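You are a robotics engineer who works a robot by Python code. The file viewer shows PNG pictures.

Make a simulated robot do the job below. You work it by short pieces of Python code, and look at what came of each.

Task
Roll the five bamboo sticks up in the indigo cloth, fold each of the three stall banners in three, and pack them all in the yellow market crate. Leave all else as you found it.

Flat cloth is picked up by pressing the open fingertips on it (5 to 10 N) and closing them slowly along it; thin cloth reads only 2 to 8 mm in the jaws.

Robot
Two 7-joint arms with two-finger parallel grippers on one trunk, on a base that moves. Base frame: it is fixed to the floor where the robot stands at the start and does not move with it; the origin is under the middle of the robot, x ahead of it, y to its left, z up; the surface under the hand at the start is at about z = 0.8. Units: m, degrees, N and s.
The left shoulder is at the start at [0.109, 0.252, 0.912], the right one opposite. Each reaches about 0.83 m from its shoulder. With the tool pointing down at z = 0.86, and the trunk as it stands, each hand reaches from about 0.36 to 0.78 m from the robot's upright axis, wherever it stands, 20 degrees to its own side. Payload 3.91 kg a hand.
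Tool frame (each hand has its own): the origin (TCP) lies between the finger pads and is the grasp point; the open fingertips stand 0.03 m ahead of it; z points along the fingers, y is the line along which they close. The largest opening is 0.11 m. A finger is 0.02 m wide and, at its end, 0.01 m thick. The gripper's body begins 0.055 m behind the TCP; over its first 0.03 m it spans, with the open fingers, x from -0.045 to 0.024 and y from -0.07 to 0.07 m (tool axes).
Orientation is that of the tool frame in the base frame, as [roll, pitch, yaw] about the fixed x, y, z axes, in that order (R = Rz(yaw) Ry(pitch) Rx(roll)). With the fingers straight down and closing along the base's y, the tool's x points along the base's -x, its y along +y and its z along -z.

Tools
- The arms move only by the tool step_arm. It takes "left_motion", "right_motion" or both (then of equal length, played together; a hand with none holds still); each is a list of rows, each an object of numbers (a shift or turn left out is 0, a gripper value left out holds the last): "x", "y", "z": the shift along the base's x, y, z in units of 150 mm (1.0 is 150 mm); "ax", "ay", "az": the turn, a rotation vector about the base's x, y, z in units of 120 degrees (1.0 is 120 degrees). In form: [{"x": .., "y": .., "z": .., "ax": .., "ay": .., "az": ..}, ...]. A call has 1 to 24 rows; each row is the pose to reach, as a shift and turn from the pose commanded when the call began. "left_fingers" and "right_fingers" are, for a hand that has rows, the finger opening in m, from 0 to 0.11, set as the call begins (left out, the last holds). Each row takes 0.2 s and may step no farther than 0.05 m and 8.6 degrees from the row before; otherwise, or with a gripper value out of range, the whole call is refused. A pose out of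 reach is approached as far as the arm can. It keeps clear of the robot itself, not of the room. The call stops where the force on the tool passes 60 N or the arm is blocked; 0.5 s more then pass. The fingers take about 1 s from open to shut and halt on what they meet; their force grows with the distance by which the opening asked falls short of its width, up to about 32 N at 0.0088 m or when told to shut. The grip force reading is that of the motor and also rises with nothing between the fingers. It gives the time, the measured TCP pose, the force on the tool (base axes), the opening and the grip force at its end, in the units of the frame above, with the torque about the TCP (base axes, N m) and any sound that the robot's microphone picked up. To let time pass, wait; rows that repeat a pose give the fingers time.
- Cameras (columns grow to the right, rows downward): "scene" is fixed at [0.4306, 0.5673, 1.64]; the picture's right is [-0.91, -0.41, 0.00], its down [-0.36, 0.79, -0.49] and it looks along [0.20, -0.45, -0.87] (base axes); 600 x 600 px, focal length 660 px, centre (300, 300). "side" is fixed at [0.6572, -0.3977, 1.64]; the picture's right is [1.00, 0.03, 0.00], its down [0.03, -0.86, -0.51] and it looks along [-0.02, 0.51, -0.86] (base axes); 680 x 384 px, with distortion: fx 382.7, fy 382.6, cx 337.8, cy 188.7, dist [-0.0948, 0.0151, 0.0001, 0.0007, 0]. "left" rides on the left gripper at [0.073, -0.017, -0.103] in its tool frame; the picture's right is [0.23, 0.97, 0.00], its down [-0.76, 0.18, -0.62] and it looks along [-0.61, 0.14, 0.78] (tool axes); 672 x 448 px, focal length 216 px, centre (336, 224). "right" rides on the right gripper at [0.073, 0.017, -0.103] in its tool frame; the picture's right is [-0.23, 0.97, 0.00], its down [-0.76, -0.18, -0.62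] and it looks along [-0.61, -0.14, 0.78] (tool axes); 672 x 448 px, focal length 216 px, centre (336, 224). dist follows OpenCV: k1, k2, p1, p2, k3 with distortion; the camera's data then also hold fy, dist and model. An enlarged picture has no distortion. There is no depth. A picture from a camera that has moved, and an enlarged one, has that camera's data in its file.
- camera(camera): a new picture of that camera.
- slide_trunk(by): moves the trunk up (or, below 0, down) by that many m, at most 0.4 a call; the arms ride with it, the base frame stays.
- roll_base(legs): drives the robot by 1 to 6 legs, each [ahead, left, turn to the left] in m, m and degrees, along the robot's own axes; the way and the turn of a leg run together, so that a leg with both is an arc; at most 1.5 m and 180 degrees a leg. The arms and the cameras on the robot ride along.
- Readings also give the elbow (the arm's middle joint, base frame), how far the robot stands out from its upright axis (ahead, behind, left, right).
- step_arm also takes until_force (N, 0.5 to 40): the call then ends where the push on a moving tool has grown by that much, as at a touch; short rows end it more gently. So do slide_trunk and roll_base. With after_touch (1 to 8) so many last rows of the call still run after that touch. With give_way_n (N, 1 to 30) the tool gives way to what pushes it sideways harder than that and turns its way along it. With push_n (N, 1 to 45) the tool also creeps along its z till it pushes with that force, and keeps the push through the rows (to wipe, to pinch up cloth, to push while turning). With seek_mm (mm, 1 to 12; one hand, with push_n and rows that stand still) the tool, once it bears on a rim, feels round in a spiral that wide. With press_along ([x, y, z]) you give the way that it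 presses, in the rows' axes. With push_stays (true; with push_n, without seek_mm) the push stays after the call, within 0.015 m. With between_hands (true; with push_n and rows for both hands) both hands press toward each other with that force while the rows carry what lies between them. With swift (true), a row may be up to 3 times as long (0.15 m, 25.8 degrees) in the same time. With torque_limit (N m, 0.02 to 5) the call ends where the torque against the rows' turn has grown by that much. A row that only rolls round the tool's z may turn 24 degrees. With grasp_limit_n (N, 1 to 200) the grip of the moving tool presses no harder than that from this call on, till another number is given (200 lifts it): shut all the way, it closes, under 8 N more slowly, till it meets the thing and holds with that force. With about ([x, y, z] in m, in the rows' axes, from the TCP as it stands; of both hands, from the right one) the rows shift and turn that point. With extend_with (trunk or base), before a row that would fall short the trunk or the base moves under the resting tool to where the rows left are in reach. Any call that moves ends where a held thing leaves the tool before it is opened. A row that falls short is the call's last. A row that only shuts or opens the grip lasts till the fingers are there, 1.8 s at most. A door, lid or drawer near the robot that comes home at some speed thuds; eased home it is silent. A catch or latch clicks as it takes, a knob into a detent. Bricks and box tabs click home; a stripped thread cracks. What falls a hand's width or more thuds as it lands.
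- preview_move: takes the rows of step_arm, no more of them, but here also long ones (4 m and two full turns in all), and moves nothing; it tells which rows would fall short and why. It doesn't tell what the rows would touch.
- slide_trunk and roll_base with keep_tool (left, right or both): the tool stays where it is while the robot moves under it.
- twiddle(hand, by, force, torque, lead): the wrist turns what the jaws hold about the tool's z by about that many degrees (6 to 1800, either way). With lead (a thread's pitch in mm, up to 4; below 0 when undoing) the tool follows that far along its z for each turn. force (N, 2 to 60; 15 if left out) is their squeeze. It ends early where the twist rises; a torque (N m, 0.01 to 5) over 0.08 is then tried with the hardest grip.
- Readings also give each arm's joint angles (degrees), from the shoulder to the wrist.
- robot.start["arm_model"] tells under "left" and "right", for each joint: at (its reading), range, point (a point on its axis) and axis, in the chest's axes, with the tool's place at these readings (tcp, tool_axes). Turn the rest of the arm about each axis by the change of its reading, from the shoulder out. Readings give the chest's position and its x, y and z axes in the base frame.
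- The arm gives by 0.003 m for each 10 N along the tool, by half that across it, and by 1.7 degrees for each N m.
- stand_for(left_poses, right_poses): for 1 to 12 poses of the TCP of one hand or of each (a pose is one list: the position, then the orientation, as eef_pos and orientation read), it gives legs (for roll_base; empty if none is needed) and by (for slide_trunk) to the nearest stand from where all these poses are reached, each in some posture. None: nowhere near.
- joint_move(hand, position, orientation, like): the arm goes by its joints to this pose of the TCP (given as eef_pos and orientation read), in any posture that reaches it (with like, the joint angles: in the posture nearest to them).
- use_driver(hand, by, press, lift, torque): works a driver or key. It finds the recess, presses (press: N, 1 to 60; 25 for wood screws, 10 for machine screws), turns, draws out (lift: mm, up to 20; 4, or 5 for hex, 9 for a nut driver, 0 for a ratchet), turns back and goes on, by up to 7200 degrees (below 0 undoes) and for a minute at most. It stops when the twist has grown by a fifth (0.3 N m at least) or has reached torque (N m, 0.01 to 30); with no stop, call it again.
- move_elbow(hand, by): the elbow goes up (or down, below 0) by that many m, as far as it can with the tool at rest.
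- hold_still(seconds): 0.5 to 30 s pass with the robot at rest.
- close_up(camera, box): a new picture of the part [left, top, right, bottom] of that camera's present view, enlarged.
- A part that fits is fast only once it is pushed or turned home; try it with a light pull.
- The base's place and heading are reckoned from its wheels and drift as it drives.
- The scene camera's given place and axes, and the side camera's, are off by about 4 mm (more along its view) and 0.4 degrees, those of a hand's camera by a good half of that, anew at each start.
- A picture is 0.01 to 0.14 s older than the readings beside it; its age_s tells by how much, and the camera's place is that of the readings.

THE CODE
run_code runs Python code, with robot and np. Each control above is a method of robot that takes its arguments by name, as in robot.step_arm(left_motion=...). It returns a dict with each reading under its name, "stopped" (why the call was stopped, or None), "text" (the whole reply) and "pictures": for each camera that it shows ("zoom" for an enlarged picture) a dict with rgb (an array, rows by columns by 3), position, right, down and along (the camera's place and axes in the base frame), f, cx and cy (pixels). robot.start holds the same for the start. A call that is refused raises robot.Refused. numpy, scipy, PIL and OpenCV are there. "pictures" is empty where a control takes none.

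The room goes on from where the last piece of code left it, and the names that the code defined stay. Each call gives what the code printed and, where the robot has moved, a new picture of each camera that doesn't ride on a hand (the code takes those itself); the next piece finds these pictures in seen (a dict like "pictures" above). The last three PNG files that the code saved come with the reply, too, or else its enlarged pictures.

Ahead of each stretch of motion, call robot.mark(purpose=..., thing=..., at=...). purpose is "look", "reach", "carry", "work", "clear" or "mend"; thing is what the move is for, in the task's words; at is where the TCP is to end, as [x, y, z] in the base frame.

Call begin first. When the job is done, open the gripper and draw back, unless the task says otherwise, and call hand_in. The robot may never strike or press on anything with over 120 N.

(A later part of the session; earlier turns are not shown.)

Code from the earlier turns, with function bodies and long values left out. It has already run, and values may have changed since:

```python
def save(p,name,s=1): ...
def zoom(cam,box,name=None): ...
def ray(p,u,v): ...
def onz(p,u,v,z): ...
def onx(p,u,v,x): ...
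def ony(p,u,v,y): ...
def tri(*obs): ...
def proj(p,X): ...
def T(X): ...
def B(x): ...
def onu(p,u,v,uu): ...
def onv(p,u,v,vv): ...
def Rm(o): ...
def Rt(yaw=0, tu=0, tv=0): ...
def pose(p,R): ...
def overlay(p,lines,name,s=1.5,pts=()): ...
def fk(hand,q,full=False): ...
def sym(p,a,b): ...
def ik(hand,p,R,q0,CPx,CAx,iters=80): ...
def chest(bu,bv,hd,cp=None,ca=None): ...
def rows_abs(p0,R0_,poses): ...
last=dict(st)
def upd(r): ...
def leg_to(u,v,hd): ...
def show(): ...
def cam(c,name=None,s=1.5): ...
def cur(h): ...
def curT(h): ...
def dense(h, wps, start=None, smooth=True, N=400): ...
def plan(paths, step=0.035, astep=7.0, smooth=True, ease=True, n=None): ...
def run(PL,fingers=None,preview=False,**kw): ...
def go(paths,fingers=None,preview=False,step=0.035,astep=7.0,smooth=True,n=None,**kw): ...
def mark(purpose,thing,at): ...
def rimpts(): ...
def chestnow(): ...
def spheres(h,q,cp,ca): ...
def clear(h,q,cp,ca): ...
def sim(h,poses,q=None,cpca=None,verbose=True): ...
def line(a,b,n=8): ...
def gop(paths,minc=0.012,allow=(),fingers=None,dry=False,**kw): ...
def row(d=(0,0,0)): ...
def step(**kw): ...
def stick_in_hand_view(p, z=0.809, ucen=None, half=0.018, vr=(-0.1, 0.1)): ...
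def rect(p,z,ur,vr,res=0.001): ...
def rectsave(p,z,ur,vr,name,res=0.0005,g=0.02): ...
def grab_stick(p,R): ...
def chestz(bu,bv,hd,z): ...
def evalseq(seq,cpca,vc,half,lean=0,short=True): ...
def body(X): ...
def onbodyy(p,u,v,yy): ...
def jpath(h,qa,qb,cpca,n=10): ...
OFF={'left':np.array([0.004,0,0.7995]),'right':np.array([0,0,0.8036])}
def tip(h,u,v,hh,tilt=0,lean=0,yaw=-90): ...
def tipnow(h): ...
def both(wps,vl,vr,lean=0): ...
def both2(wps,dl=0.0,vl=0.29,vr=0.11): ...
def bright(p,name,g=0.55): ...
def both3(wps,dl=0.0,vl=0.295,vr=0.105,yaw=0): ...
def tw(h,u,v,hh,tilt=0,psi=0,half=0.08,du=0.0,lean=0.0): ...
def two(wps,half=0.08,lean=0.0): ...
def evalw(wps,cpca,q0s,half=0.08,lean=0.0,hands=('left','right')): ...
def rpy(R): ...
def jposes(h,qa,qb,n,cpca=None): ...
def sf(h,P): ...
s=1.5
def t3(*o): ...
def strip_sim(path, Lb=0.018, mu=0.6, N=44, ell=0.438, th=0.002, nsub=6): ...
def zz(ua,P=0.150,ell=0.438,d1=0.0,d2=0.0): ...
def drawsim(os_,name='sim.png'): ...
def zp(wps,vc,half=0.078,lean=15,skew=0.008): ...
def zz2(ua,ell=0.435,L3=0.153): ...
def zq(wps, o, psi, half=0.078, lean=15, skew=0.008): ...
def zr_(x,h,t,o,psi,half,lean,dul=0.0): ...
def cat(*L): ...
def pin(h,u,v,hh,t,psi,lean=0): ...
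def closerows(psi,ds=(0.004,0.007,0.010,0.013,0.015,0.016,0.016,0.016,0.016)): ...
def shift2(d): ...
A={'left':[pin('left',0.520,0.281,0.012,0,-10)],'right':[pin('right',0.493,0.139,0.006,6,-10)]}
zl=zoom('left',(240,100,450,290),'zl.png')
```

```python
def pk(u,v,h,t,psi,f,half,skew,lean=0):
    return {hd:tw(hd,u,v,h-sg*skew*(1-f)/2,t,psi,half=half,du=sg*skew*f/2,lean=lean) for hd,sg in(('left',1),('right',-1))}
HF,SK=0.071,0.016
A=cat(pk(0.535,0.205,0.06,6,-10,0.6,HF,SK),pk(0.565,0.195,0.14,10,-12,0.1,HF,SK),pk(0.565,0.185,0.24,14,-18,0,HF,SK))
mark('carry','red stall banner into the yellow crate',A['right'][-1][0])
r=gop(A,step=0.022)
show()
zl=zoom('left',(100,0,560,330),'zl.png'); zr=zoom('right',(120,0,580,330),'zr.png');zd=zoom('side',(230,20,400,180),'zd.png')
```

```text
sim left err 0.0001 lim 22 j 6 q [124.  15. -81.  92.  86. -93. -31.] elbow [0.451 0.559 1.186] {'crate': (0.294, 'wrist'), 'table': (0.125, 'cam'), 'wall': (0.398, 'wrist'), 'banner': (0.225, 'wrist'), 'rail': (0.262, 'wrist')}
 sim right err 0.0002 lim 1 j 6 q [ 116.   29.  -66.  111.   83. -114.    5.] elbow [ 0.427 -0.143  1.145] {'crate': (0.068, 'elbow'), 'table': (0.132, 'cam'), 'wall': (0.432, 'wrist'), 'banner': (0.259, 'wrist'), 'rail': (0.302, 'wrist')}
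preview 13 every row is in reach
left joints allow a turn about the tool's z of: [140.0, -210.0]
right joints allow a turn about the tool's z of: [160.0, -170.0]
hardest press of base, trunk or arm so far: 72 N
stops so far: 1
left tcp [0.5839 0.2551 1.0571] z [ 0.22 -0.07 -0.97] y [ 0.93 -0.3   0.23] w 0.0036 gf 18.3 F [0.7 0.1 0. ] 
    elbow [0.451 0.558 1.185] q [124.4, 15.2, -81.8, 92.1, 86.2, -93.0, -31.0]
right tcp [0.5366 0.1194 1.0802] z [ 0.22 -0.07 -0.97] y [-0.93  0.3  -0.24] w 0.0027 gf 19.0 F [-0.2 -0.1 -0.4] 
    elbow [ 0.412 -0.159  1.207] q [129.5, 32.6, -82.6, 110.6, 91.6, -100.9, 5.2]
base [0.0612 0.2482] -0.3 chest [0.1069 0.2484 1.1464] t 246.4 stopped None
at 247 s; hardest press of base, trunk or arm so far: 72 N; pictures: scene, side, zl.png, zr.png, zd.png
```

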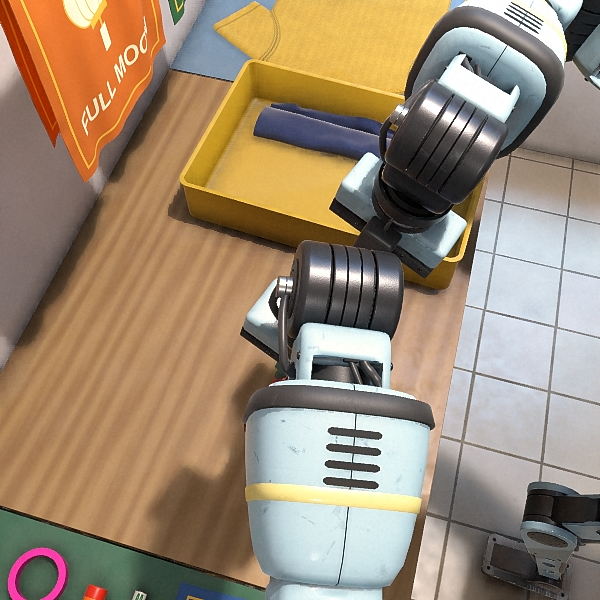

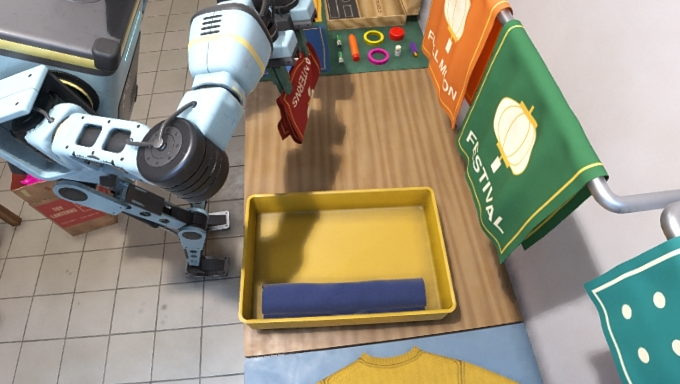

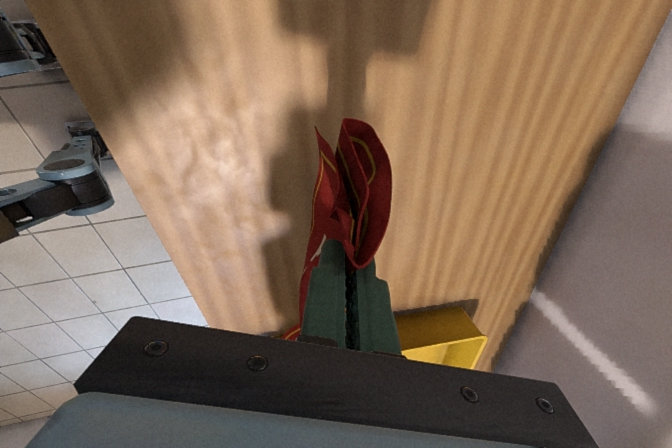

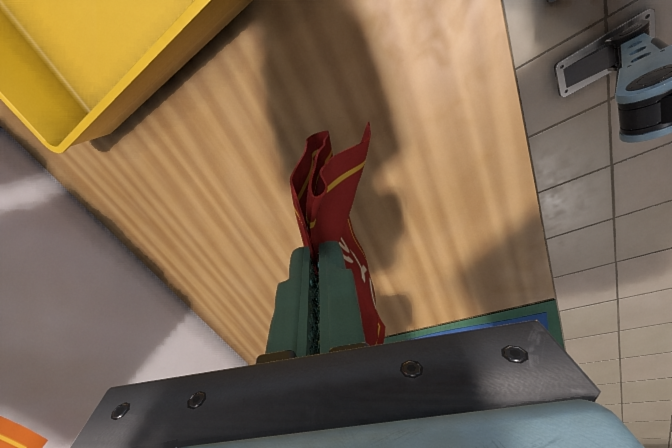

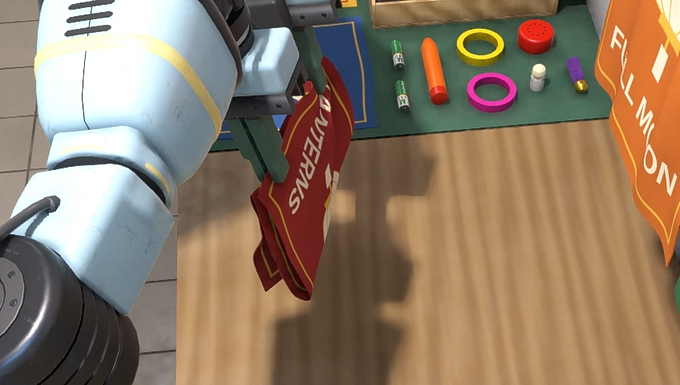

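```python
r=upd(robot.roll_base(legs=[leg_to(0.085,0.01,-22)]));print(r['stopped']);show()
A=cat(pk(0.575,-0.235,0.215,8,-72,0,HF,SK),pk(0.59,-0.255,0.185,5,-92.6,0,HF,SK))
A2=cat(pk(0.592,-0.225,0.140,5,-92.6,0,HF,SK),pk(0.594,-0.16,0.10,4,-92.6,0.1,HF,SK),pk(0.597,-0.115,0.055,2,-92.6,0.5,HF,SK),pk(0.598,-0.09,0.014,0,-92.6,1,HF,SK))
r=gop({h:A[h]+A2[h] for h in A},dry=True)
```

```text
None
left tcp [ 0.5772 -0.171   1.0575] z [ 0.18 -0.15 -0.97] y [ 0.76 -0.61  0.23] w 0.0033 gf 17.6 F [0.4 0.2 0.4] 
    elbow [0.562 0.16  1.186] q [124.4, 15.2, -81.8, 92.1, 86.1, -93.0, -31.0]
right tcp [ 0.4847 -0.2812  1.081 ] z [ 0.18 -0.15 -0.97] y [-0.75  0.61 -0.24] w 0.003 gf 18.7 F [-0.  -0.1 -0.3] 
    elbow [ 0.269 -0.496  1.207] q [129.6, 32.6, -82.5, 110.5, 91.6, -101.1, 5.5]
base [0.0848 0.0036] -21.3 chest [ 0.1292 -0.0071  1.1464] t 250.4 stopped None
 sim left err 0.0002 lim 13 j 2 q [ 106.   19.  -91.   72.   82.  -82. -108.] elbow [0.563 0.184 1.078] {'crate': (0.059, 'cam'), 'table': (0.126, 'cam'), 'wall': (0.232, 'cam'), 'banner': (0.067, 'cam'), 'rail': (0.171, 'wrist')}
 sim right err 0.0002 lim 13 j 6 q [108.   0. -97.  85.  81. -83.  67.] elbow [ 0.371 -0.342  1.081] {'crate': (0.056, 'cam'), 'table': (0.131, 'cam'), 'wall': (0.418, 'wrist'), 'banner': (0.247, 'wrist'), 'rail': (0.291, 'wrist')}
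preview 16 every row is in reach
at 251 s; hardest press of base, trunk or arm so far: 72 N; pictures: scene, side
```

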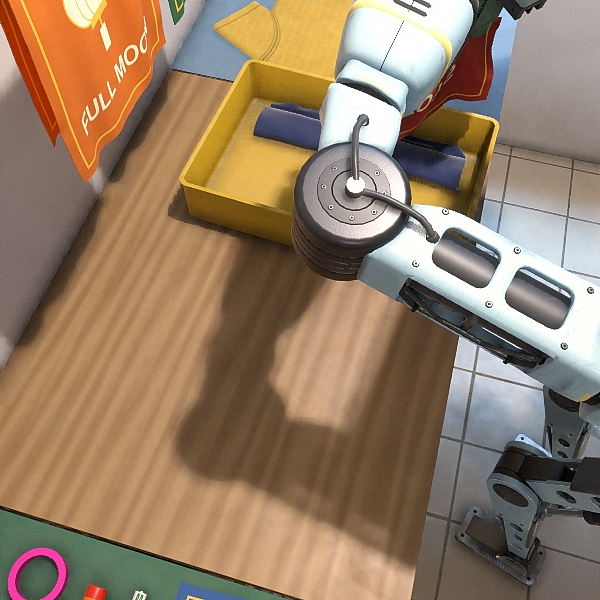

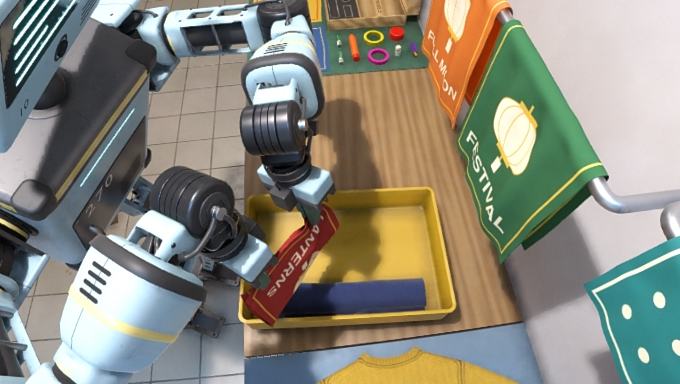

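```python
r=gop(A,step=0.025,astep=6)
show()
pl=cam('left','left.png');pr=cam('right','right.png');zd=zoom('side',(230,170,470,340),'zd.png')
```

```text
sim left err 0.0001 lim 12 j 2 q [ 121.  -11.  -84.   32.   90.  -92. -119.] elbow [0.503 0.021 1.163] {'crate': (0.221, 'elbow'), 'table': (0.287, 'cam'), 'wall': (0.239, 'cam'), 'banner': (0.066, 'cam'), 'rail': (0.172, 'wrist')}
 sim right err 0.0001 lim 13 j 6 q [125.  23. -87.  97.  95. -99.  55.] elbow [ 0.312 -0.458  1.183] {'crate': (0.232, 'cam'), 'table': (0.308, 'cam'), 'wall': (0.425, 'wrist'), 'banner': (0.252, 'wrist'), 'rail': (0.291, 'wrist')}
preview 10 every row is in reach
left joints allow a turn about the tool's z of: [50.0, -290.0]
right joints allow a turn about the tool's z of: [110.0, -210.0]
hardest press of base, trunk or arm so far: 72 N
stops so far: 1
left tcp [ 0.6652 -0.2561  1.0058] z [-0.01 -0.09 -1.  ] y [-0.04 -1.    0.09] w 0.0033 gf 17.8 F [-0.3  0.   0.3] 
    elbow [0.503 0.02  1.16 ] q [120.5, -10.9, -81.8, 31.5, 88.0, -92.6, -118.9]
right tcp [ 0.519  -0.2497  1.0263] z [-0.01 -0.09 -1.  ] y [ 0.04  0.99 -0.09] w 0.0027 gf 19.4 F [0. 0. 0.] 
    elbow [ 0.313 -0.458  1.181] q [124.7, 23.0, -86.4, 96.4, 95.1, -100.1, 55.0]
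base [0.0848 0.0035] -21.3 chest [ 0.1297 -0.0077  1.1446] t 254.2 stopped None
at 255 s; hardest press of base, trunk or arm so far: 72 N; pictures: scene, side, left.png, right.png, zd.png
```

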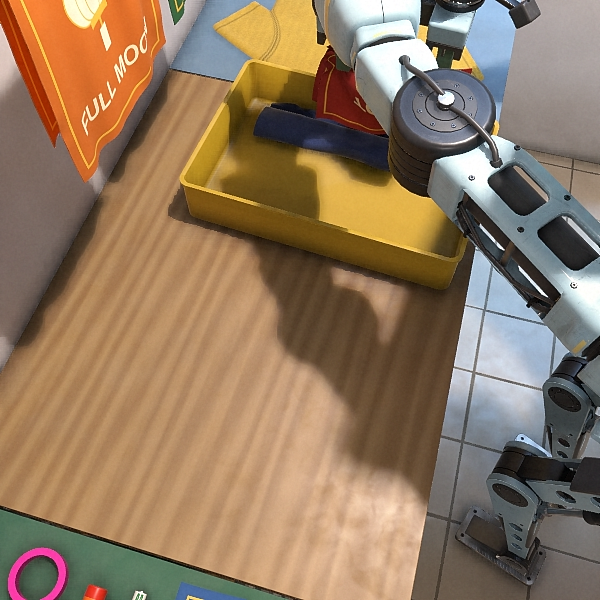

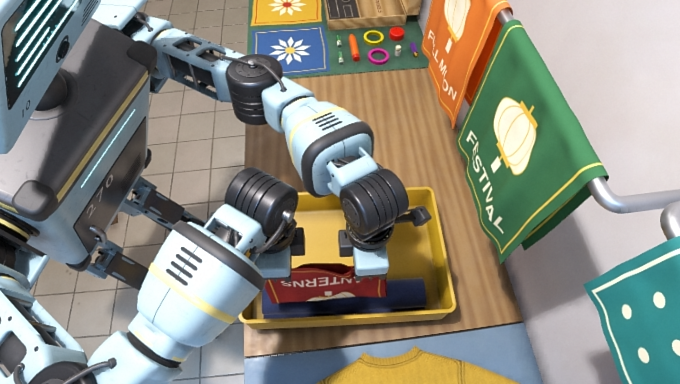

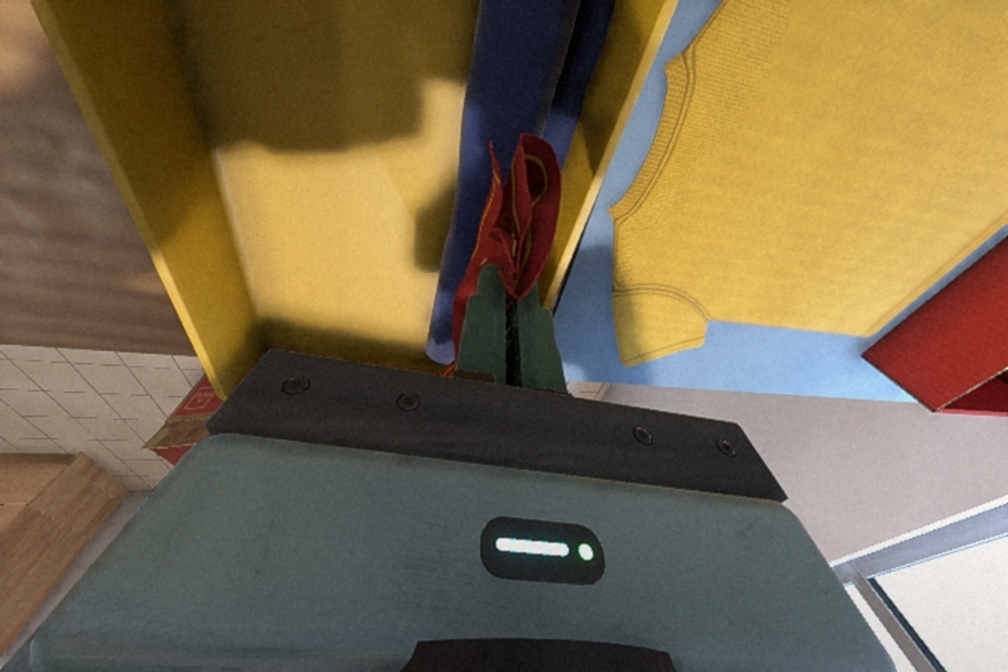

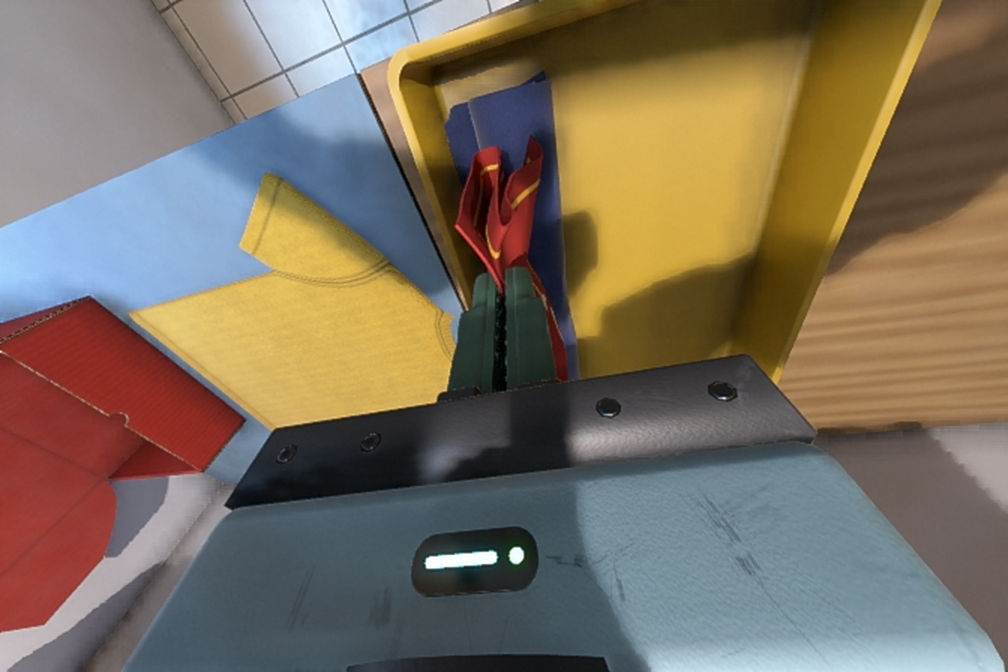

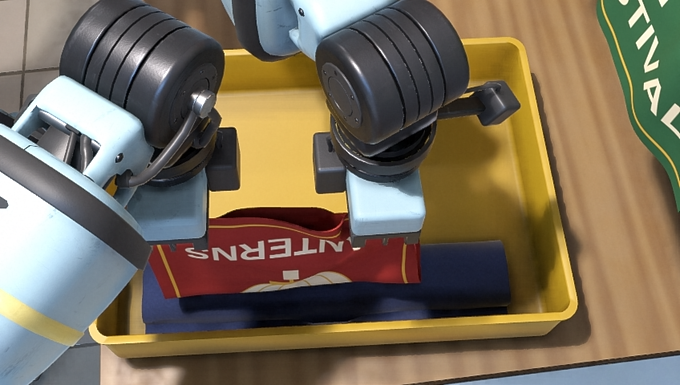

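```python
def oz(h,p,x,y,hh,sc=1.5): return (T(onz(p,x/sc,y/sc,OFF[h][2]+hh))-OFF[h]).round(3)[:2].tolist()
print('R rim outer',[oz('right',pr,x,y,0.078) for x,y in[(940,5),(860,195),(782,382)]])
print('R foot',[oz('right',pr,x,y,0.004) for x,y in[(812,60),(775,190),(740,335)]])
print('R roll',[oz('right',pr,x,y,0.012) for x,y in[(551,85),(562,230),(577,365)]])
print('L rim outer',[oz('left',pl,x,y,0.078) for x,y in[(35,5),(125,205),(205,375)]])
print('L foot',[oz('left',pl,x,y,0.004) for x,y in[(215,155),(235,230),(255,305)]])
print('L roll',[oz('left',pl,x,y,0.012) for x,y in[(478,10),(458,170),(428,345)]])
print('corner',oz('right',pr,392,57,0.078))
print('bottom',t3((zd,165,297),(pr,490/s,148/s)),t3((zd,420,283),(pl,530/s,135/s)))
```

```text
R rim outer [[0.475, -0.027], [0.567, -0.031], [0.75, -0.037]]
R foot [[0.493, -0.036], [0.582, -0.041], [0.748, -0.044]]
R roll [[0.458, -0.216], [0.571, -0.226], [0.755, -0.235]]
L rim outer [[0.72, -0.035], [0.629, -0.029], [0.473, -0.021]]
L foot [[0.646, -0.045], [0.585, -0.042], [0.502, -0.036]]
L roll [[0.764, -0.235], [0.668, -0.232], [0.474, -0.215]]
corner [0.418, -0.305]
bottom (array([ 0.4815, -0.2717,  0.8352]), [0.0031, 0.0031]) (array([ 0.7142, -0.2839,  0.8348]), [0.0058, 0.0058])
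at 255 s; hardest press of base, trunk or arm so far: 72 N; pictures: none, as the robot has not moved
```

```python
A2=cat(pk(0.591,-0.243,0.160,5,-92.6,0,HF,SK),pk(0.593,-0.19,0.132,5,-92.6,0,HF,SK),pk(0.595,-0.145,0.095,4,-92.6,0.2,HF,SK),pk(0.597,-0.108,0.05,2,-92.6,0.6,HF,SK),pk(0.598,-0.091,0.013,0,-92.6,1,HF,SK))
mark('carry','red stall banner into the yellow crate',A2['right'][-1][0])
r=gop(A2,step=0.016,astep=6)
show()
pl=cam('left','left.png');pr=cam('right','right.png');zd=zoom('side',(230,170,470,340),'zd.png')
```

```text
sim left err 0.0002 lim 14 j 2 q [ 105.   19.  -89.   72.   81.  -84. -108.] elbow [0.563 0.184 1.071] {'crate': (0.059, 'cam'), 'table': (0.126, 'cam'), 'wall': (0.232, 'cam'), 'banner': (0.066, 'cam'), 'rail': (0.178, 'wrist')}
 sim right err 0.0001 lim 16 j 6 q [108.   1. -96.  86.  81. -83.  68.] elbow [ 0.371 -0.343  1.079] {'crate': (0.056, 'cam'), 'table': (0.13, 'cam'), 'wall': (0.418, 'wrist'), 'banner': (0.246, 'wrist'), 'rail': (0.294, 'wrist')}
preview 17 every row is in reach
left joints allow a turn about the tool's z of: [60.0, -280.0]
right joints allow a turn about the tool's z of: [120.0, -240.0]
hardest press of base, trunk or arm so far: 72 N
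stops so far: 1
left tcp [ 0.6721 -0.1021  0.8434] z [-0.   -0.01 -1.  ] y [-0.05 -1.    0.01] w 0.0033 gf 18.2 F [-0.1  0.2  0.8] 
    elbow [0.563 0.185 1.076] q [105.9, 19.5, -90.8, 72.4, 81.6, -82.5, -108.1]
right tcp [ 0.5283 -0.0792  0.8469] z [ 0. -0. -1.] y [ 0.05  1.   -0.  ] w 0.0027 gf 19.3 F [ 0.5 -0.5  1.3] 
    elbow [ 0.371 -0.341  1.08 ] q [107.3, 0.4, -96.5, 85.1, 81.0, -82.8, 67.4]
base [0.0848 0.0035] -21.3 chest [ 0.1292 -0.0075  1.1466] t 258.5 stopped None
at 259 s; hardest press of base, trunk or arm so far: 72 N; pictures: scene, side, left.png, right.png, zd.png
```

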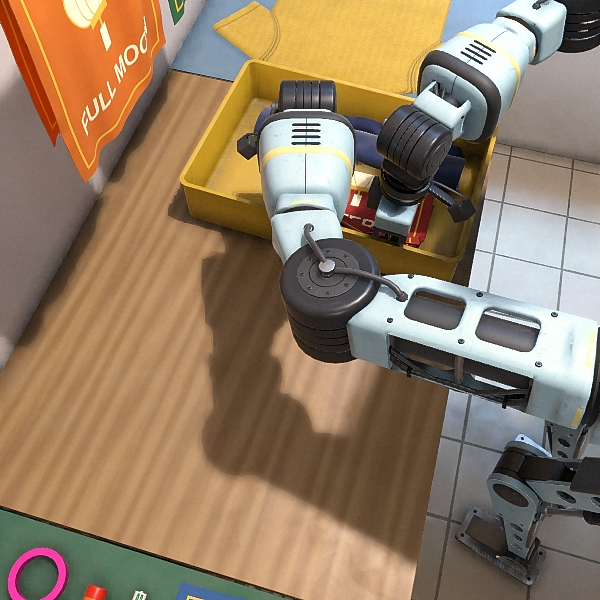

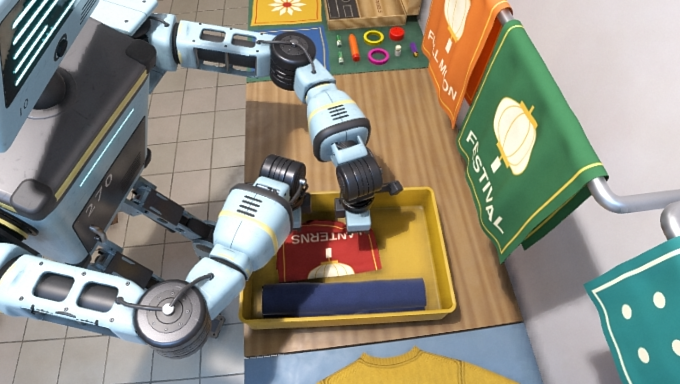

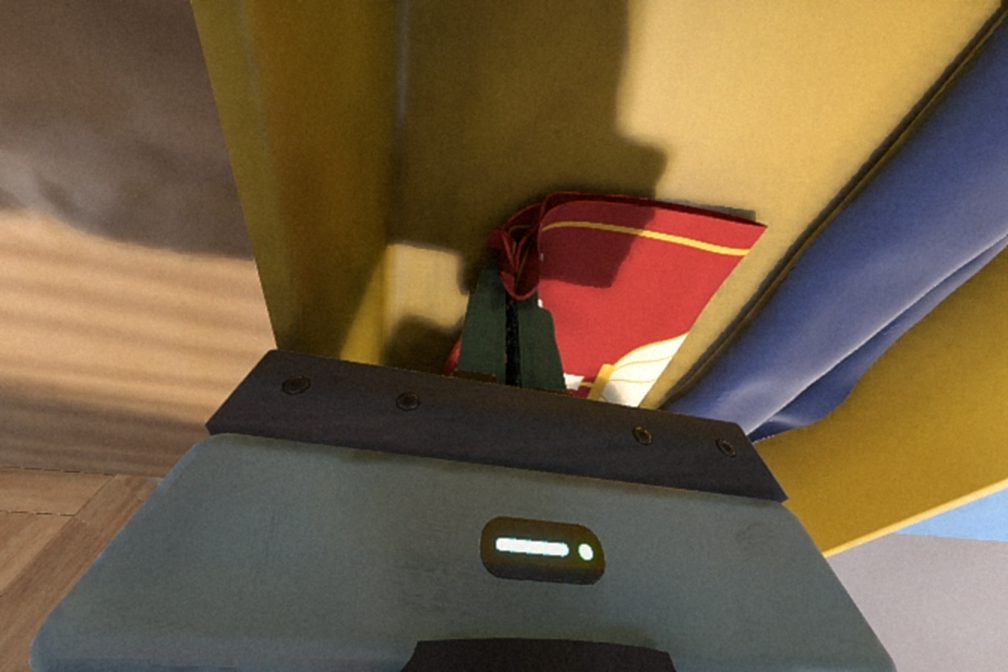

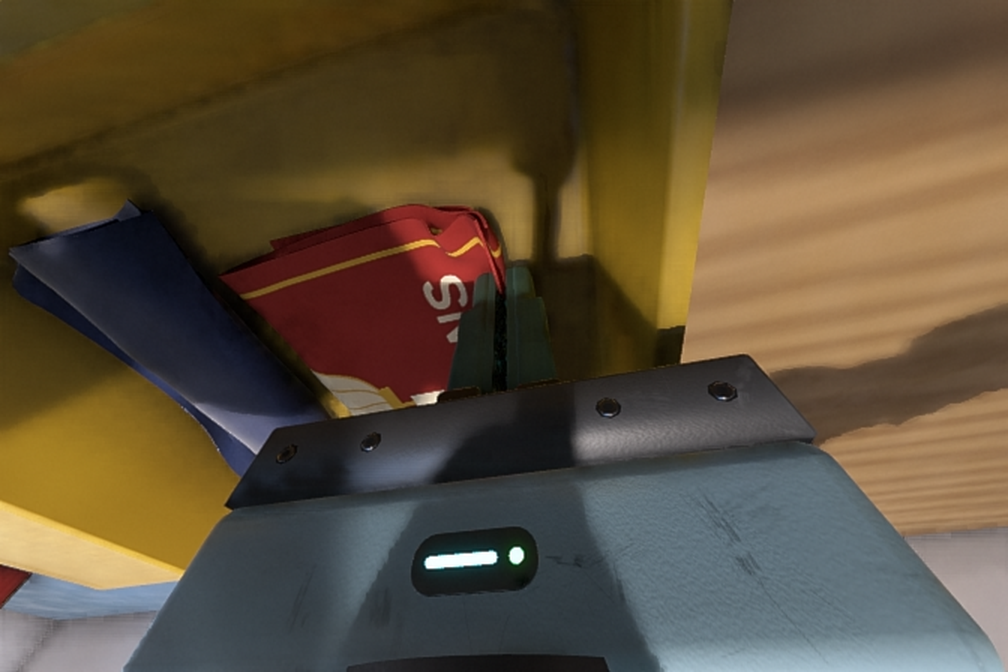

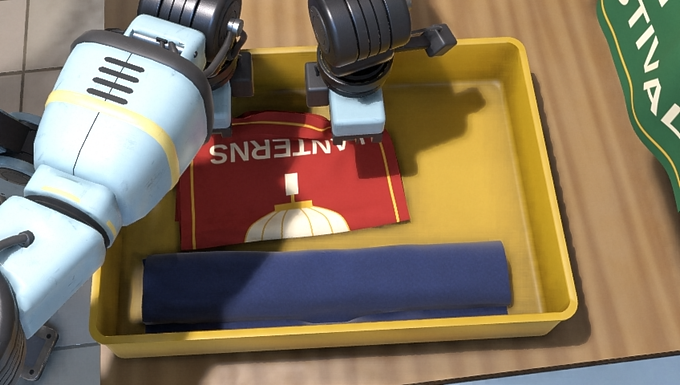

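```python
def rel(h,ds): return [(T(cur(h)[0])+np.array(d),cur(h)[1]) for d in ds]
A={'left':rel('left',[(0,0.008,-0.003),(0.001,0.017,-0.001),(0.001,0.02,0.03),(-0.005,0.025,0.12)]),'right':rel('right',[(0,0.002,-0.002),(0,0.004,0.002),(0,0.002,0.03),(-0.003,-0.01,0.12)])}
mark('clear','red stall banner in the yellow crate',A['right'][-1][0])
PLa={h:[(B(p),R) for p,R in[A[h][0],A[h][1],A[h][1],A[h][2]]]+line(A[h][2],A[h][3],3) for h in A}
for h in PLa: sim(h,PLa[h])
r=run(PLa,fingers={'left':0.04,'right':0.028},grasp_limit_n=200)
show()
pl=cam('left','left.png');pr=cam('right','right.png');zd=zoom('side',(230,170,470,340),'zd.png')
```

```text
sim left err 0.0001 lim 22 j 6 q [ 116.   25.  -86.   82.   89.  -93. -105.] elbow [0.571 0.217 1.135] {'crate': (0.051, 'cam'), 'table': (0.123, 'cam'), 'wall': (0.231, 'cam'), 'banner': (0.072, 'cam'), 'rail': (0.2, 'wrist')}
 sim right err 0.0 lim 23 j 6 q [118.   3. -88.  90.  91. -92.  68.] elbow [ 0.372 -0.356  1.144] {'crate': (0.053, 'cam'), 'table': (0.128, 'cam'), 'wall': (0.417, 'wrist'), 'banner': (0.245, 'wrist'), 'rail': (0.312, 'wrist')}
left joints allow a turn about the tool's z of: [60.0, -280.0]
right joints allow a turn about the tool's z of: [100.0, -240.0]
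hardest press of base, trunk or arm so far: 72 N
stops so far: 1
left tcp [ 0.6677 -0.0768  0.9627] z [ 0.  0. -1.] y [-0.04 -1.   -0.  ] w 0.0402 gf 0.2 F [0.2 0.2 0. ] 
    elbow [0.57  0.215 1.136] q [115.8, 25.2, -86.1, 81.3, 88.7, -93.4, -105.3]
right tcp [ 0.5237 -0.09    0.9669] z [ 0.    0.01 -1.  ] y [0.05 1.   0.01] w 0.0279 gf 0.1 F [0.  0.2 0.2] 
    elbow [ 0.371 -0.358  1.143] q [117.2, 3.3, -87.4, 90.2, 90.5, -92.2, 68.6]
base [0.0848 0.0035] -21.3 chest [ 0.1291 -0.0075  1.1471] t 260.5 stopped None
at 260 s; hardest press of base, trunk or arm so far: 72 N; pictures: scene, side, left.png, right.png, zd.png
```

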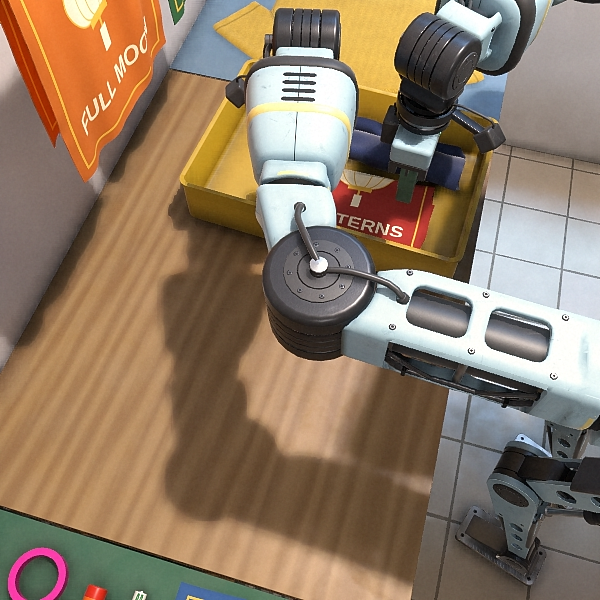

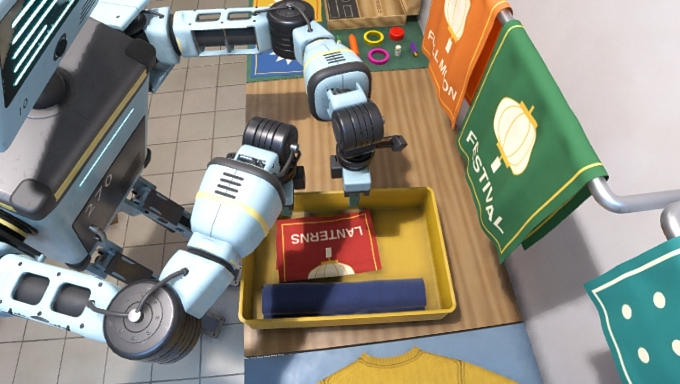

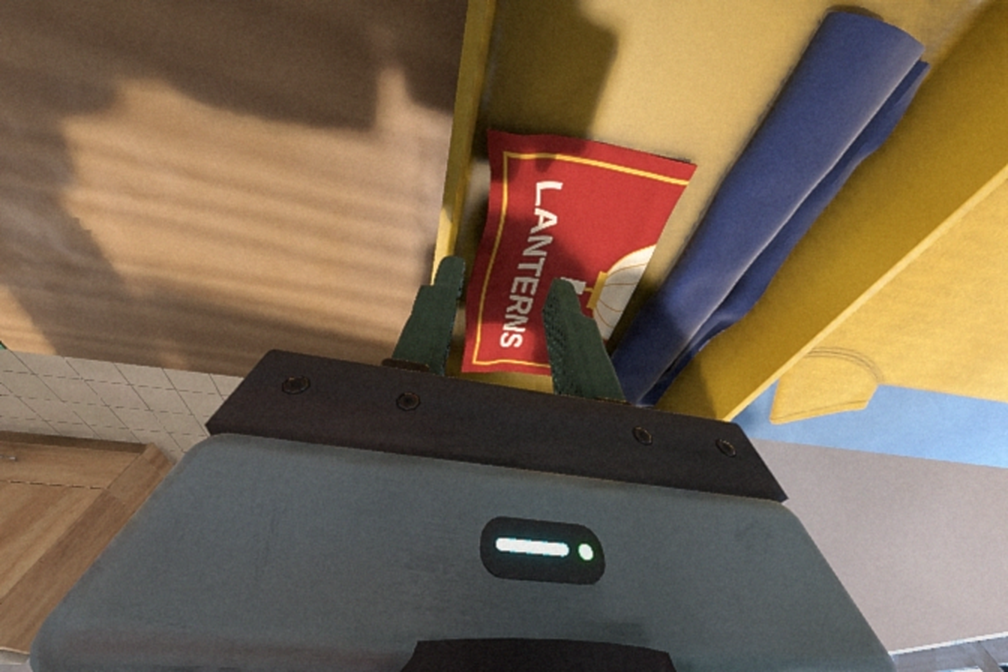

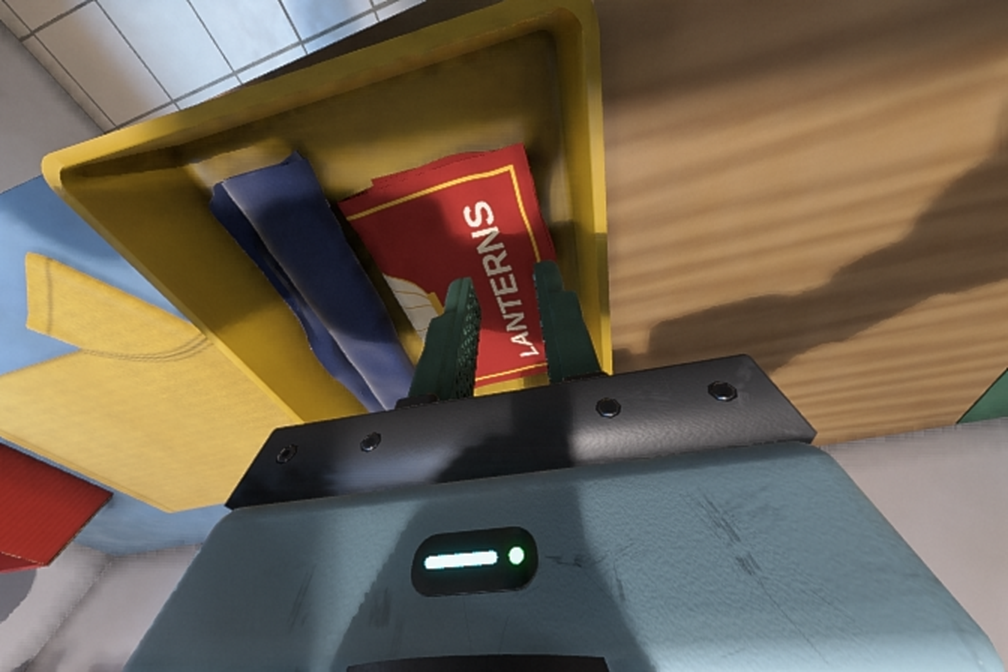

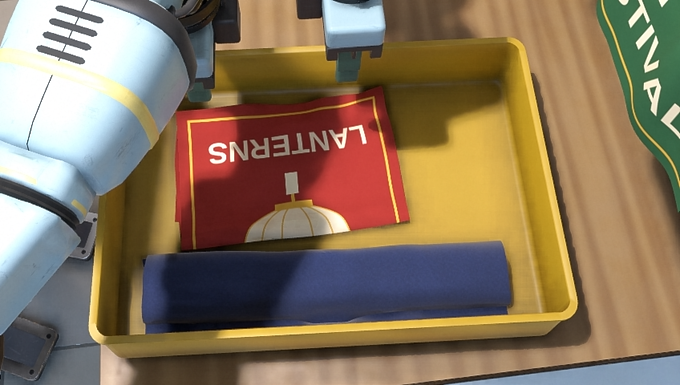

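```python
zr=zoom('right',(210,70,380,170));bright(zr,'zr.png',0.6);zl=zoom('left',(310,60,480,160));bright(zl,'zl.png',0.6)
zs=zoom('scene',(20,0,220,200),'zs.png');zd=zoom('side',(400,0,560,150))
```

```text
at 260 s; hardest press of base, trunk or arm so far: 72 N; pictures: zr.png, zl.png, zs.png
```

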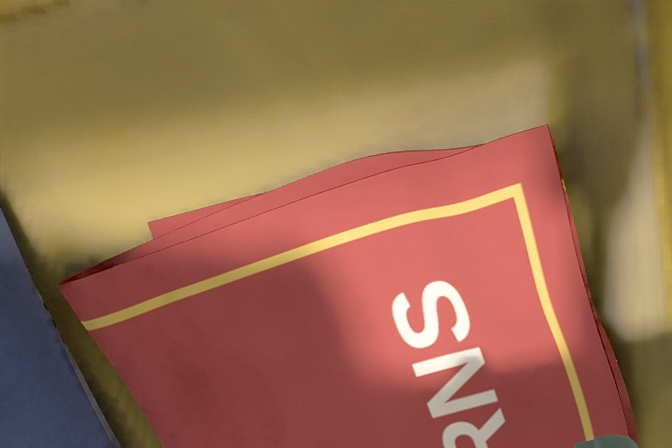

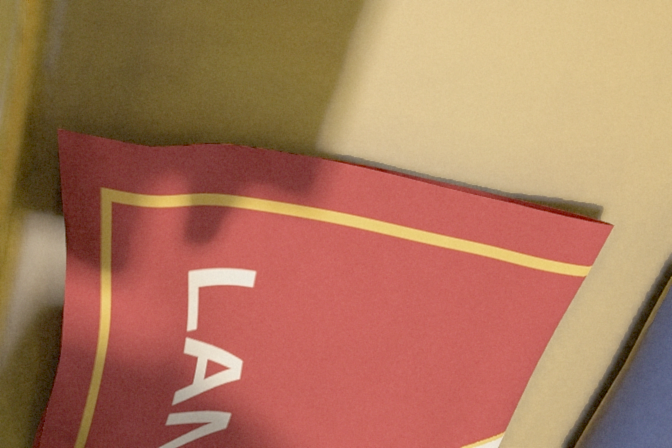

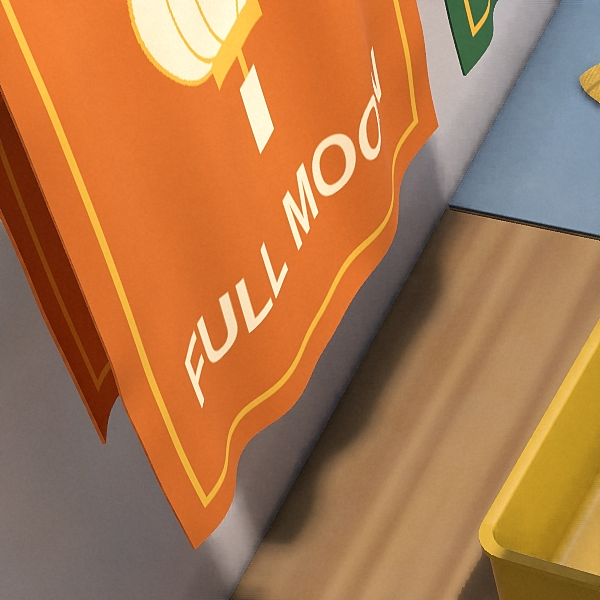

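```python
def cz_(bu,bv,hd):
    c=chestz(bu,bv,hd,1.146);return (c[0]+B([0.008*np.cos(np.radians(hd)),0.008*np.sin(np.radians(hd)),0]),c[1])
vo=0.037
qs={h:np.array(last[h+'_joint angles']) for h in('left','right')}
def path_eval(P,cc,qs):
    for h in P:
        q=qs[h].copy();p,R,_,_=fk(h,q);a=(T(cc[1]@p+cc[0]),cc[1]@R);print(h)
        for b in P[h]:
            q,w,e=sim(h,line(a,b,10),q,cc,verbose=False);a=b
            print('  ',(b[0]).round(2),q.round(0),'err',round(e,3),'elb',clear(h,q,*cc)[1].round(2),'cr',w['crate'],'tab',w['table'][0],'ban',w['banner'][0],'rail',w['rail'][0])
seq=[(0.63,0.12,0.2,50,-25),(0.775,vo,0.29,126,0),(0.84,vo,0.345,131,0),(0.74,vo+0.01,0.36,110,0),(0.63,0.07,0.44,84,0),(0.56,0.11,0.50,66,0),(0.785,0.19,0.45,55,0),(0.64,0.19,0.40,44,0),(0.52,0.19,0.29,25,0),(0.68,0.19,0.12,28,0),(0.56,0.19,0.022,38,0)]
path_eval(two(seq,lean=15),cz_(0.07,0.11,0),qs)
```

```text
left
   [0.65 0.21 1.02] [104.  44. -72. 111.  63. -53. -53.] err 0.0 elb [0.39 0.57 1.08] cr (0.337, 'wrist') tab 0.211 ban 0.115 rail 0.229
   [0.76 0.12 1.07] [  72.    6.  -46.   78. -100.  -30.   23.] err 0.0 elb [0.38 0.37 0.91] cr (0.174, 'wrist') tab 0.033 ban 0.143 rail 0.319
   [0.82 0.12 1.13] [  88.    2.  -52.   55. -109.  -36.   43.] err 0.0 elb [0.43 0.35 0.98] cr (0.176, 'wrist') tab 0.046 ban 0.056 rail 0.265
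   [0.72 0.13 1.15] [ 75.  10. -43. 102. -33. -41. -38.] err 0.0 elb [0.39 0.4  0.92] cr (0.199, 'wrist') tab 0.046 ban 0.064 rail 0.264
   [0.61 0.16 1.24] [ 92.   7. -37. 125.   5. -95. -53.] err 0.0 elb [0.44 0.38 1.01] cr (0.26, 'wrist') tab 0.062 ban 0.176 rail 0.285
   [0.54 0.2  1.31] [ 120.   19.  -38.  122.   47. -114.  -30.] err 0.001 elb [0.45 0.45 1.17] cr (0.361, 'fore') tab 0.149 ban 0.294 rail 0.323
   [0.77 0.28 1.27] [116.  21. -39.  78.  48. -86. -60.] err 0.0 elb [0.45 0.46 1.15] cr (0.476, 'upper') tab 0.268 ban 0.119 rail 0.14
   [0.62 0.28 1.22] [ 108.   29.  -34.  109.   59. -108.  -41.] err 0.0 elb [0.43 0.51 1.11] cr (0.478, 'upper') tab 0.239 ban 0.133 rail 0.154
   [0.51 0.28 1.12] [  99.   36.  -35.  128.   79. -114.  -19.] err 0.0 elb [0.4  0.55 1.07] cr (0.48, 'fore') tab 0.197 ban 0.262 rail 0.288
   [0.67 0.28 0.95] [ 84.  34. -47. 102.  53. -85. -45.] err 0.0 elb [0.38 0.53 0.99] cr (0.374, 'wrist') tab 0.12 ban 0.188 rail 0.292
   [0.55 0.28 0.84] [ 59.  46. -51. 128.  28. -72. -31.] err 0.0 elb [0.28 0.59 0.93] cr (0.319, 'wrist') tab 0.076 ban 0.203 rail 0.311
right
   [0.57 0.05 1.02] [ 137.   20. -107.  124.   50.  -90.   35.] err 0.0 elb [ 0.44 -0.23  1.23] cr (0.163, 'cam') tab 0.239 ban 0.266 rail 0.331
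   [ 0.75 -0.05  1.08] [ 130.   25. -140.   89.  -46.  -85.   55.] err 0.0 elb [ 0.44 -0.26  1.18] cr (0.05, 'wrist') tab 0.111 ban 0.144 rail 0.334
   [ 0.82 -0.05  1.13] [ 129.   19. -138.   69.  -47.  -76.   64.] err 0.0 elb [ 0.45 -0.23  1.18] cr (0.054, 'wrist') tab 0.115 ban 0.057 rail 0.262
   [ 0.71 -0.04  1.15] [ 148.   32. -138.  111.  -27.  -71.   46.] err 0.0 elb [ 0.4  -0.3   1.26] cr (0.091, 'wrist') tab 0.159 ban 0.065 rail 0.262
   [ 0.6  -0.02  1.25] [ 169.   43. -119.  131.   31.  -59.   16.] err 0.0 elb [ 0.31 -0.35  1.33] cr (0.178, 'wrist') tab 0.25 ban 0.18 rail 0.285
   [0.53 0.02 1.32] [169.  39. -93. 122.  74. -71.  -6.] err 0.0 elb [ 0.31 -0.33  1.35] cr (0.326, 'upper') tab 0.37 ban 0.297 rail 0.326
   [0.76 0.1  1.27] [149.  12. -98.  67.  81. -57. -34.] err 0.0 elb [ 0.42 -0.18  1.3 ] cr (0.308, 'upper') tab 0.366 ban 0.123 rail 0.143
   [0.62 0.1  1.22] [155.  22. -97.  99.  85. -67. -13.] err 0.0 elb [ 0.39 -0.24  1.33] cr (0.31, 'upper') tab 0.367 ban 0.137 rail 0.157
   [0.51 0.1  1.12] [151.  25. -97. 117.  95. -69.   2.] err 0.0 elb [ 0.4  -0.25  1.31] cr (0.289, 'cam') tab 0.365 ban 0.266 rail 0.291
   [0.67 0.1  0.95] [ 130.   18. -110.   92.   75.  -52.  -11.] err 0.0 elb [ 0.46 -0.22  1.19] cr (0.121, 'cam') tab 0.192 ban 0.192 rail 0.292
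   [0.54 0.1  0.85] [ 119.   19. -118.  118.   32.  -64.   27.] err 0.0 elb [ 0.46 -0.22  1.13] cr (0.023, 'cam') tab 0.08 ban 0.207 rail 0.311
at 260 s; hardest press of base, trunk or arm so far: 72 N; pictures: none, as the robot has not moved
```

```python
for first in([(0.60,0.15,0.17,10,-20),(0.68,0.10,0.23,65,0)],[(0.59,0.17,0.17,10,0),(0.66,0.14,0.22,60,8)]):
    P=two(first+[(0.775,vo,0.29,126,0),(0.84,vo,0.345,131,0)],lean=15)
    for h in P:
        P[h][0]=tw(h,*first[0],lean=3);P[h][1]=tw(h,*first[1],lean=6)
    path_eval(P,cz_(0.07,0.11,0),qs)
```

```text
left
   [0.63 0.23 1.  ] [118.  31. -82.  94.  86. -89. -47.] err 0.0 elb [0.44 0.51 1.14] cr (0.329, 'wrist') tab 0.232 ban 0.115 rail 0.226
   [0.66 0.18 1.04] [114.  31. -88. 117.  22. -81.  -3.] err 0.0 elb [0.43 0.51 1.12] cr (0.283, 'wrist') tab 0.244 ban 0.188 rail 0.245
   [0.76 0.12 1.07] [ 105.   16. -100.   78.  -60.  -67.   31.] err 0.0 elb [0.45 0.43 1.06] cr (0.174, 'wrist') tab 0.107 ban 0.143 rail 0.336
   [0.82 0.12 1.13] [ 110.    8. -100.   55.  -65.  -60.   44.] err 0.0 elb [0.46 0.38 1.08] cr (0.176, 'wrist') tab 0.111 ban 0.056 rail 0.265
right
   [0.57 0.08 1.  ] [124.  19. -87. 100.  85. -93.  11.] err 0.0 elb [ 0.46 -0.22  1.17] cr (0.192, 'elbow') tab 0.243 ban 0.239 rail 0.289
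   [0.65 0.02 1.05] [ 127.   34. -102.  120.   26.  -76.    7.] err 0.0 elb [ 0.43 -0.3   1.18] cr (0.172, 'cam') tab 0.248 ban 0.248 rail 0.298
   [ 0.75 -0.05  1.08] [ 111.   36. -109.   89.  -64.  -67.   43.] err 0.0 elb [ 0.42 -0.31  1.09] cr (0.05, 'wrist') tab 0.111 ban 0.144 rail 0.334
   [ 0.82 -0.05  1.13] [ 115.   28. -107.   69.  -67.  -62.   54.] err 0.0 elb [ 0.44 -0.27  1.11] cr (0.054, 'wrist') tab 0.115 ban 0.057 rail 0.262
left
   [0.59 0.25 1.  ] [119.  36. -82. 105.  84. -91. -22.] err 0.0 elb [0.42 0.54 1.14] cr (0.33, 'wrist') tab 0.233 ban 0.121 rail 0.23
   [0.63 0.22 1.03] [119.  34. -92. 123.  29. -89.   5.] err 0.0 elb [0.43 0.52 1.14] cr (0.296, 'wrist') tab 0.245 ban 0.229 rail 0.282
   [0.76 0.12 1.07] [ 111.   15. -109.   78.  -54.  -72.   34.] err 0.0 elb [0.46 0.42 1.08] cr (0.174, 'wrist') tab 0.107 ban 0.143 rail 0.336
   [0.82 0.12 1.13] [ 114.    7. -109.   55.  -58.  -64.   47.] err 0.0 elb [0.47 0.37 1.1 ] cr (0.176, 'wrist') tab 0.111 ban 0.056 rail 0.265
right
   [0.58 0.09 1.  ] [123.  18. -86.  96.  85. -90. -12.] err 0.0 elb [ 0.46 -0.22  1.16] cr (0.192, 'elbow') tab 0.243 ban 0.22 rail 0.272
   [0.65 0.05 1.04] [122.  32. -95. 117.  32. -71.  -3.] err 0.0 elb [ 0.43 -0.29  1.15] cr (0.171, 'cam') tab 0.249 ban 0.23 rail 0.281
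   [ 0.75 -0.05  1.08] [103.  37. -96.  89. -69. -60.  39.] err 0.0 elb [ 0.41 -0.32  1.06] cr (0.05, 'wrist') tab 0.111 ban 0.144 rail 0.334
   [ 0.82 -0.05  1.13] [108.  29. -95.  69. -75. -56.  51.] err 0.0 elb [ 0.44 -0.28  1.08] cr (0.054, 'wrist') tab 0.115 ban 0.057 rail 0.262
at 260 s; hardest press of base, trunk or arm so far: 72 N; pictures: none, as the robot has not moved
```

```python
PRE=(0.772,vo,0.292,126,0)
mark('reach','orange stall banner',tw('right',*PRE,lean=15)[0])
r=upd(robot.roll_base(legs=[leg_to(0.07,0.11,0)]));print(r['stopped']);show()
P={h:[tw(h,0.60,0.15,0.17,12,-20,lean=3),tw(h,0.68,0.10,0.23,65,0,lean=6),tw(h,*PRE,lean=15)] for h in('left','right')}
r=gop(P,fingers={'left':0.052,'right':0.052},astep=7.8,step=0.04)
show()
pl=cam('left','left.png');pr=cam('right','right.png')
```

```text
None
left tcp [0.6446 0.2426 0.9631] z [-0.  0. -1.] y [ 0.32 -0.95 -0.  ] w 0.0402 gf 0.1 F [-0.2 -0.1  0.2] 
    elbow [0.449 0.483 1.136] q [115.8, 25.1, -86.1, 81.4, 88.7, -93.4, -105.3]
right tcp [0.5155 0.1802 0.9667] z [-0.    0.01 -1.  ] y [-0.31  0.95  0.01] w 0.0279 gf 0.1 F [-0.1 -0.1  0. ] 
    elbow [ 0.468 -0.124  1.143] q [117.2, 3.2, -87.5, 90.1, 90.5, -92.2, 68.5]
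base [0.0695 0.1184] -0.4 chest [0.1168 0.1162 1.1472] t 262.2 stopped None
 sim left err 0.0 lim 22 j 6 q [ 104.   15. -102.   78.  -58.  -68.   31.] elbow [0.455 0.427 1.062] {'crate': (0.174, 'wrist'), 'table': (0.109, 'wrist'), 'wall': (0.278, 'cam'), 'banner': (0.109, 'cam'), 'rail': (0.218, 'wrist')}
 sim right err 0.0 lim 22 j 6 q [ 109.   37. -109.   90.  -64.  -67.   43.] elbow [ 0.413 -0.313  1.093] {'crate': (0.052, 'wrist'), 'table': (0.113, 'wrist'), 'wall': (0.289, 'cam'), 'banner': (0.145, 'cam'), 'rail': (0.298, 'wrist')}
preview 23 every row is in reach
left joints allow a turn about the tool's z of: [220.0, -150.0]
right joints allow a turn about the tool's z of: [130.0, -230.0]
hardest press of base, trunk or arm so far: 72 N
stops so far: 1
left tcp [0.7526 0.1262 1.0747] z [ 0.78 -0.26  0.56] y [-0.58 -0.    0.81] w 0.0522 gf 0.0 F [ 2.9 -0.1  1.8] 
    elbow [0.455 0.43  1.06 ] q [104.0, 15.6, -101.2, 78.2, -58.8, -67.6, 30.2]
right tcp [ 0.7487 -0.049   1.079 ] z [0.78 0.26 0.57] y [ 0.59  0.   -0.81] w 0.0519 gf 0.0 F [ 0.1  0.2 -0.3] 
    elbow [ 0.414 -0.311  1.095] q [109.9, 36.8, -109.2, 89.7, -63.8, -67.2, 43.1]
base [0.0694 0.1189] -0.3 chest [0.1171 0.1179 1.1468] t 267.4 stopped None
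at 267 s; hardest press of base, trunk or arm so far: 72 N; pictures: scene, side, left.png, right.png
```

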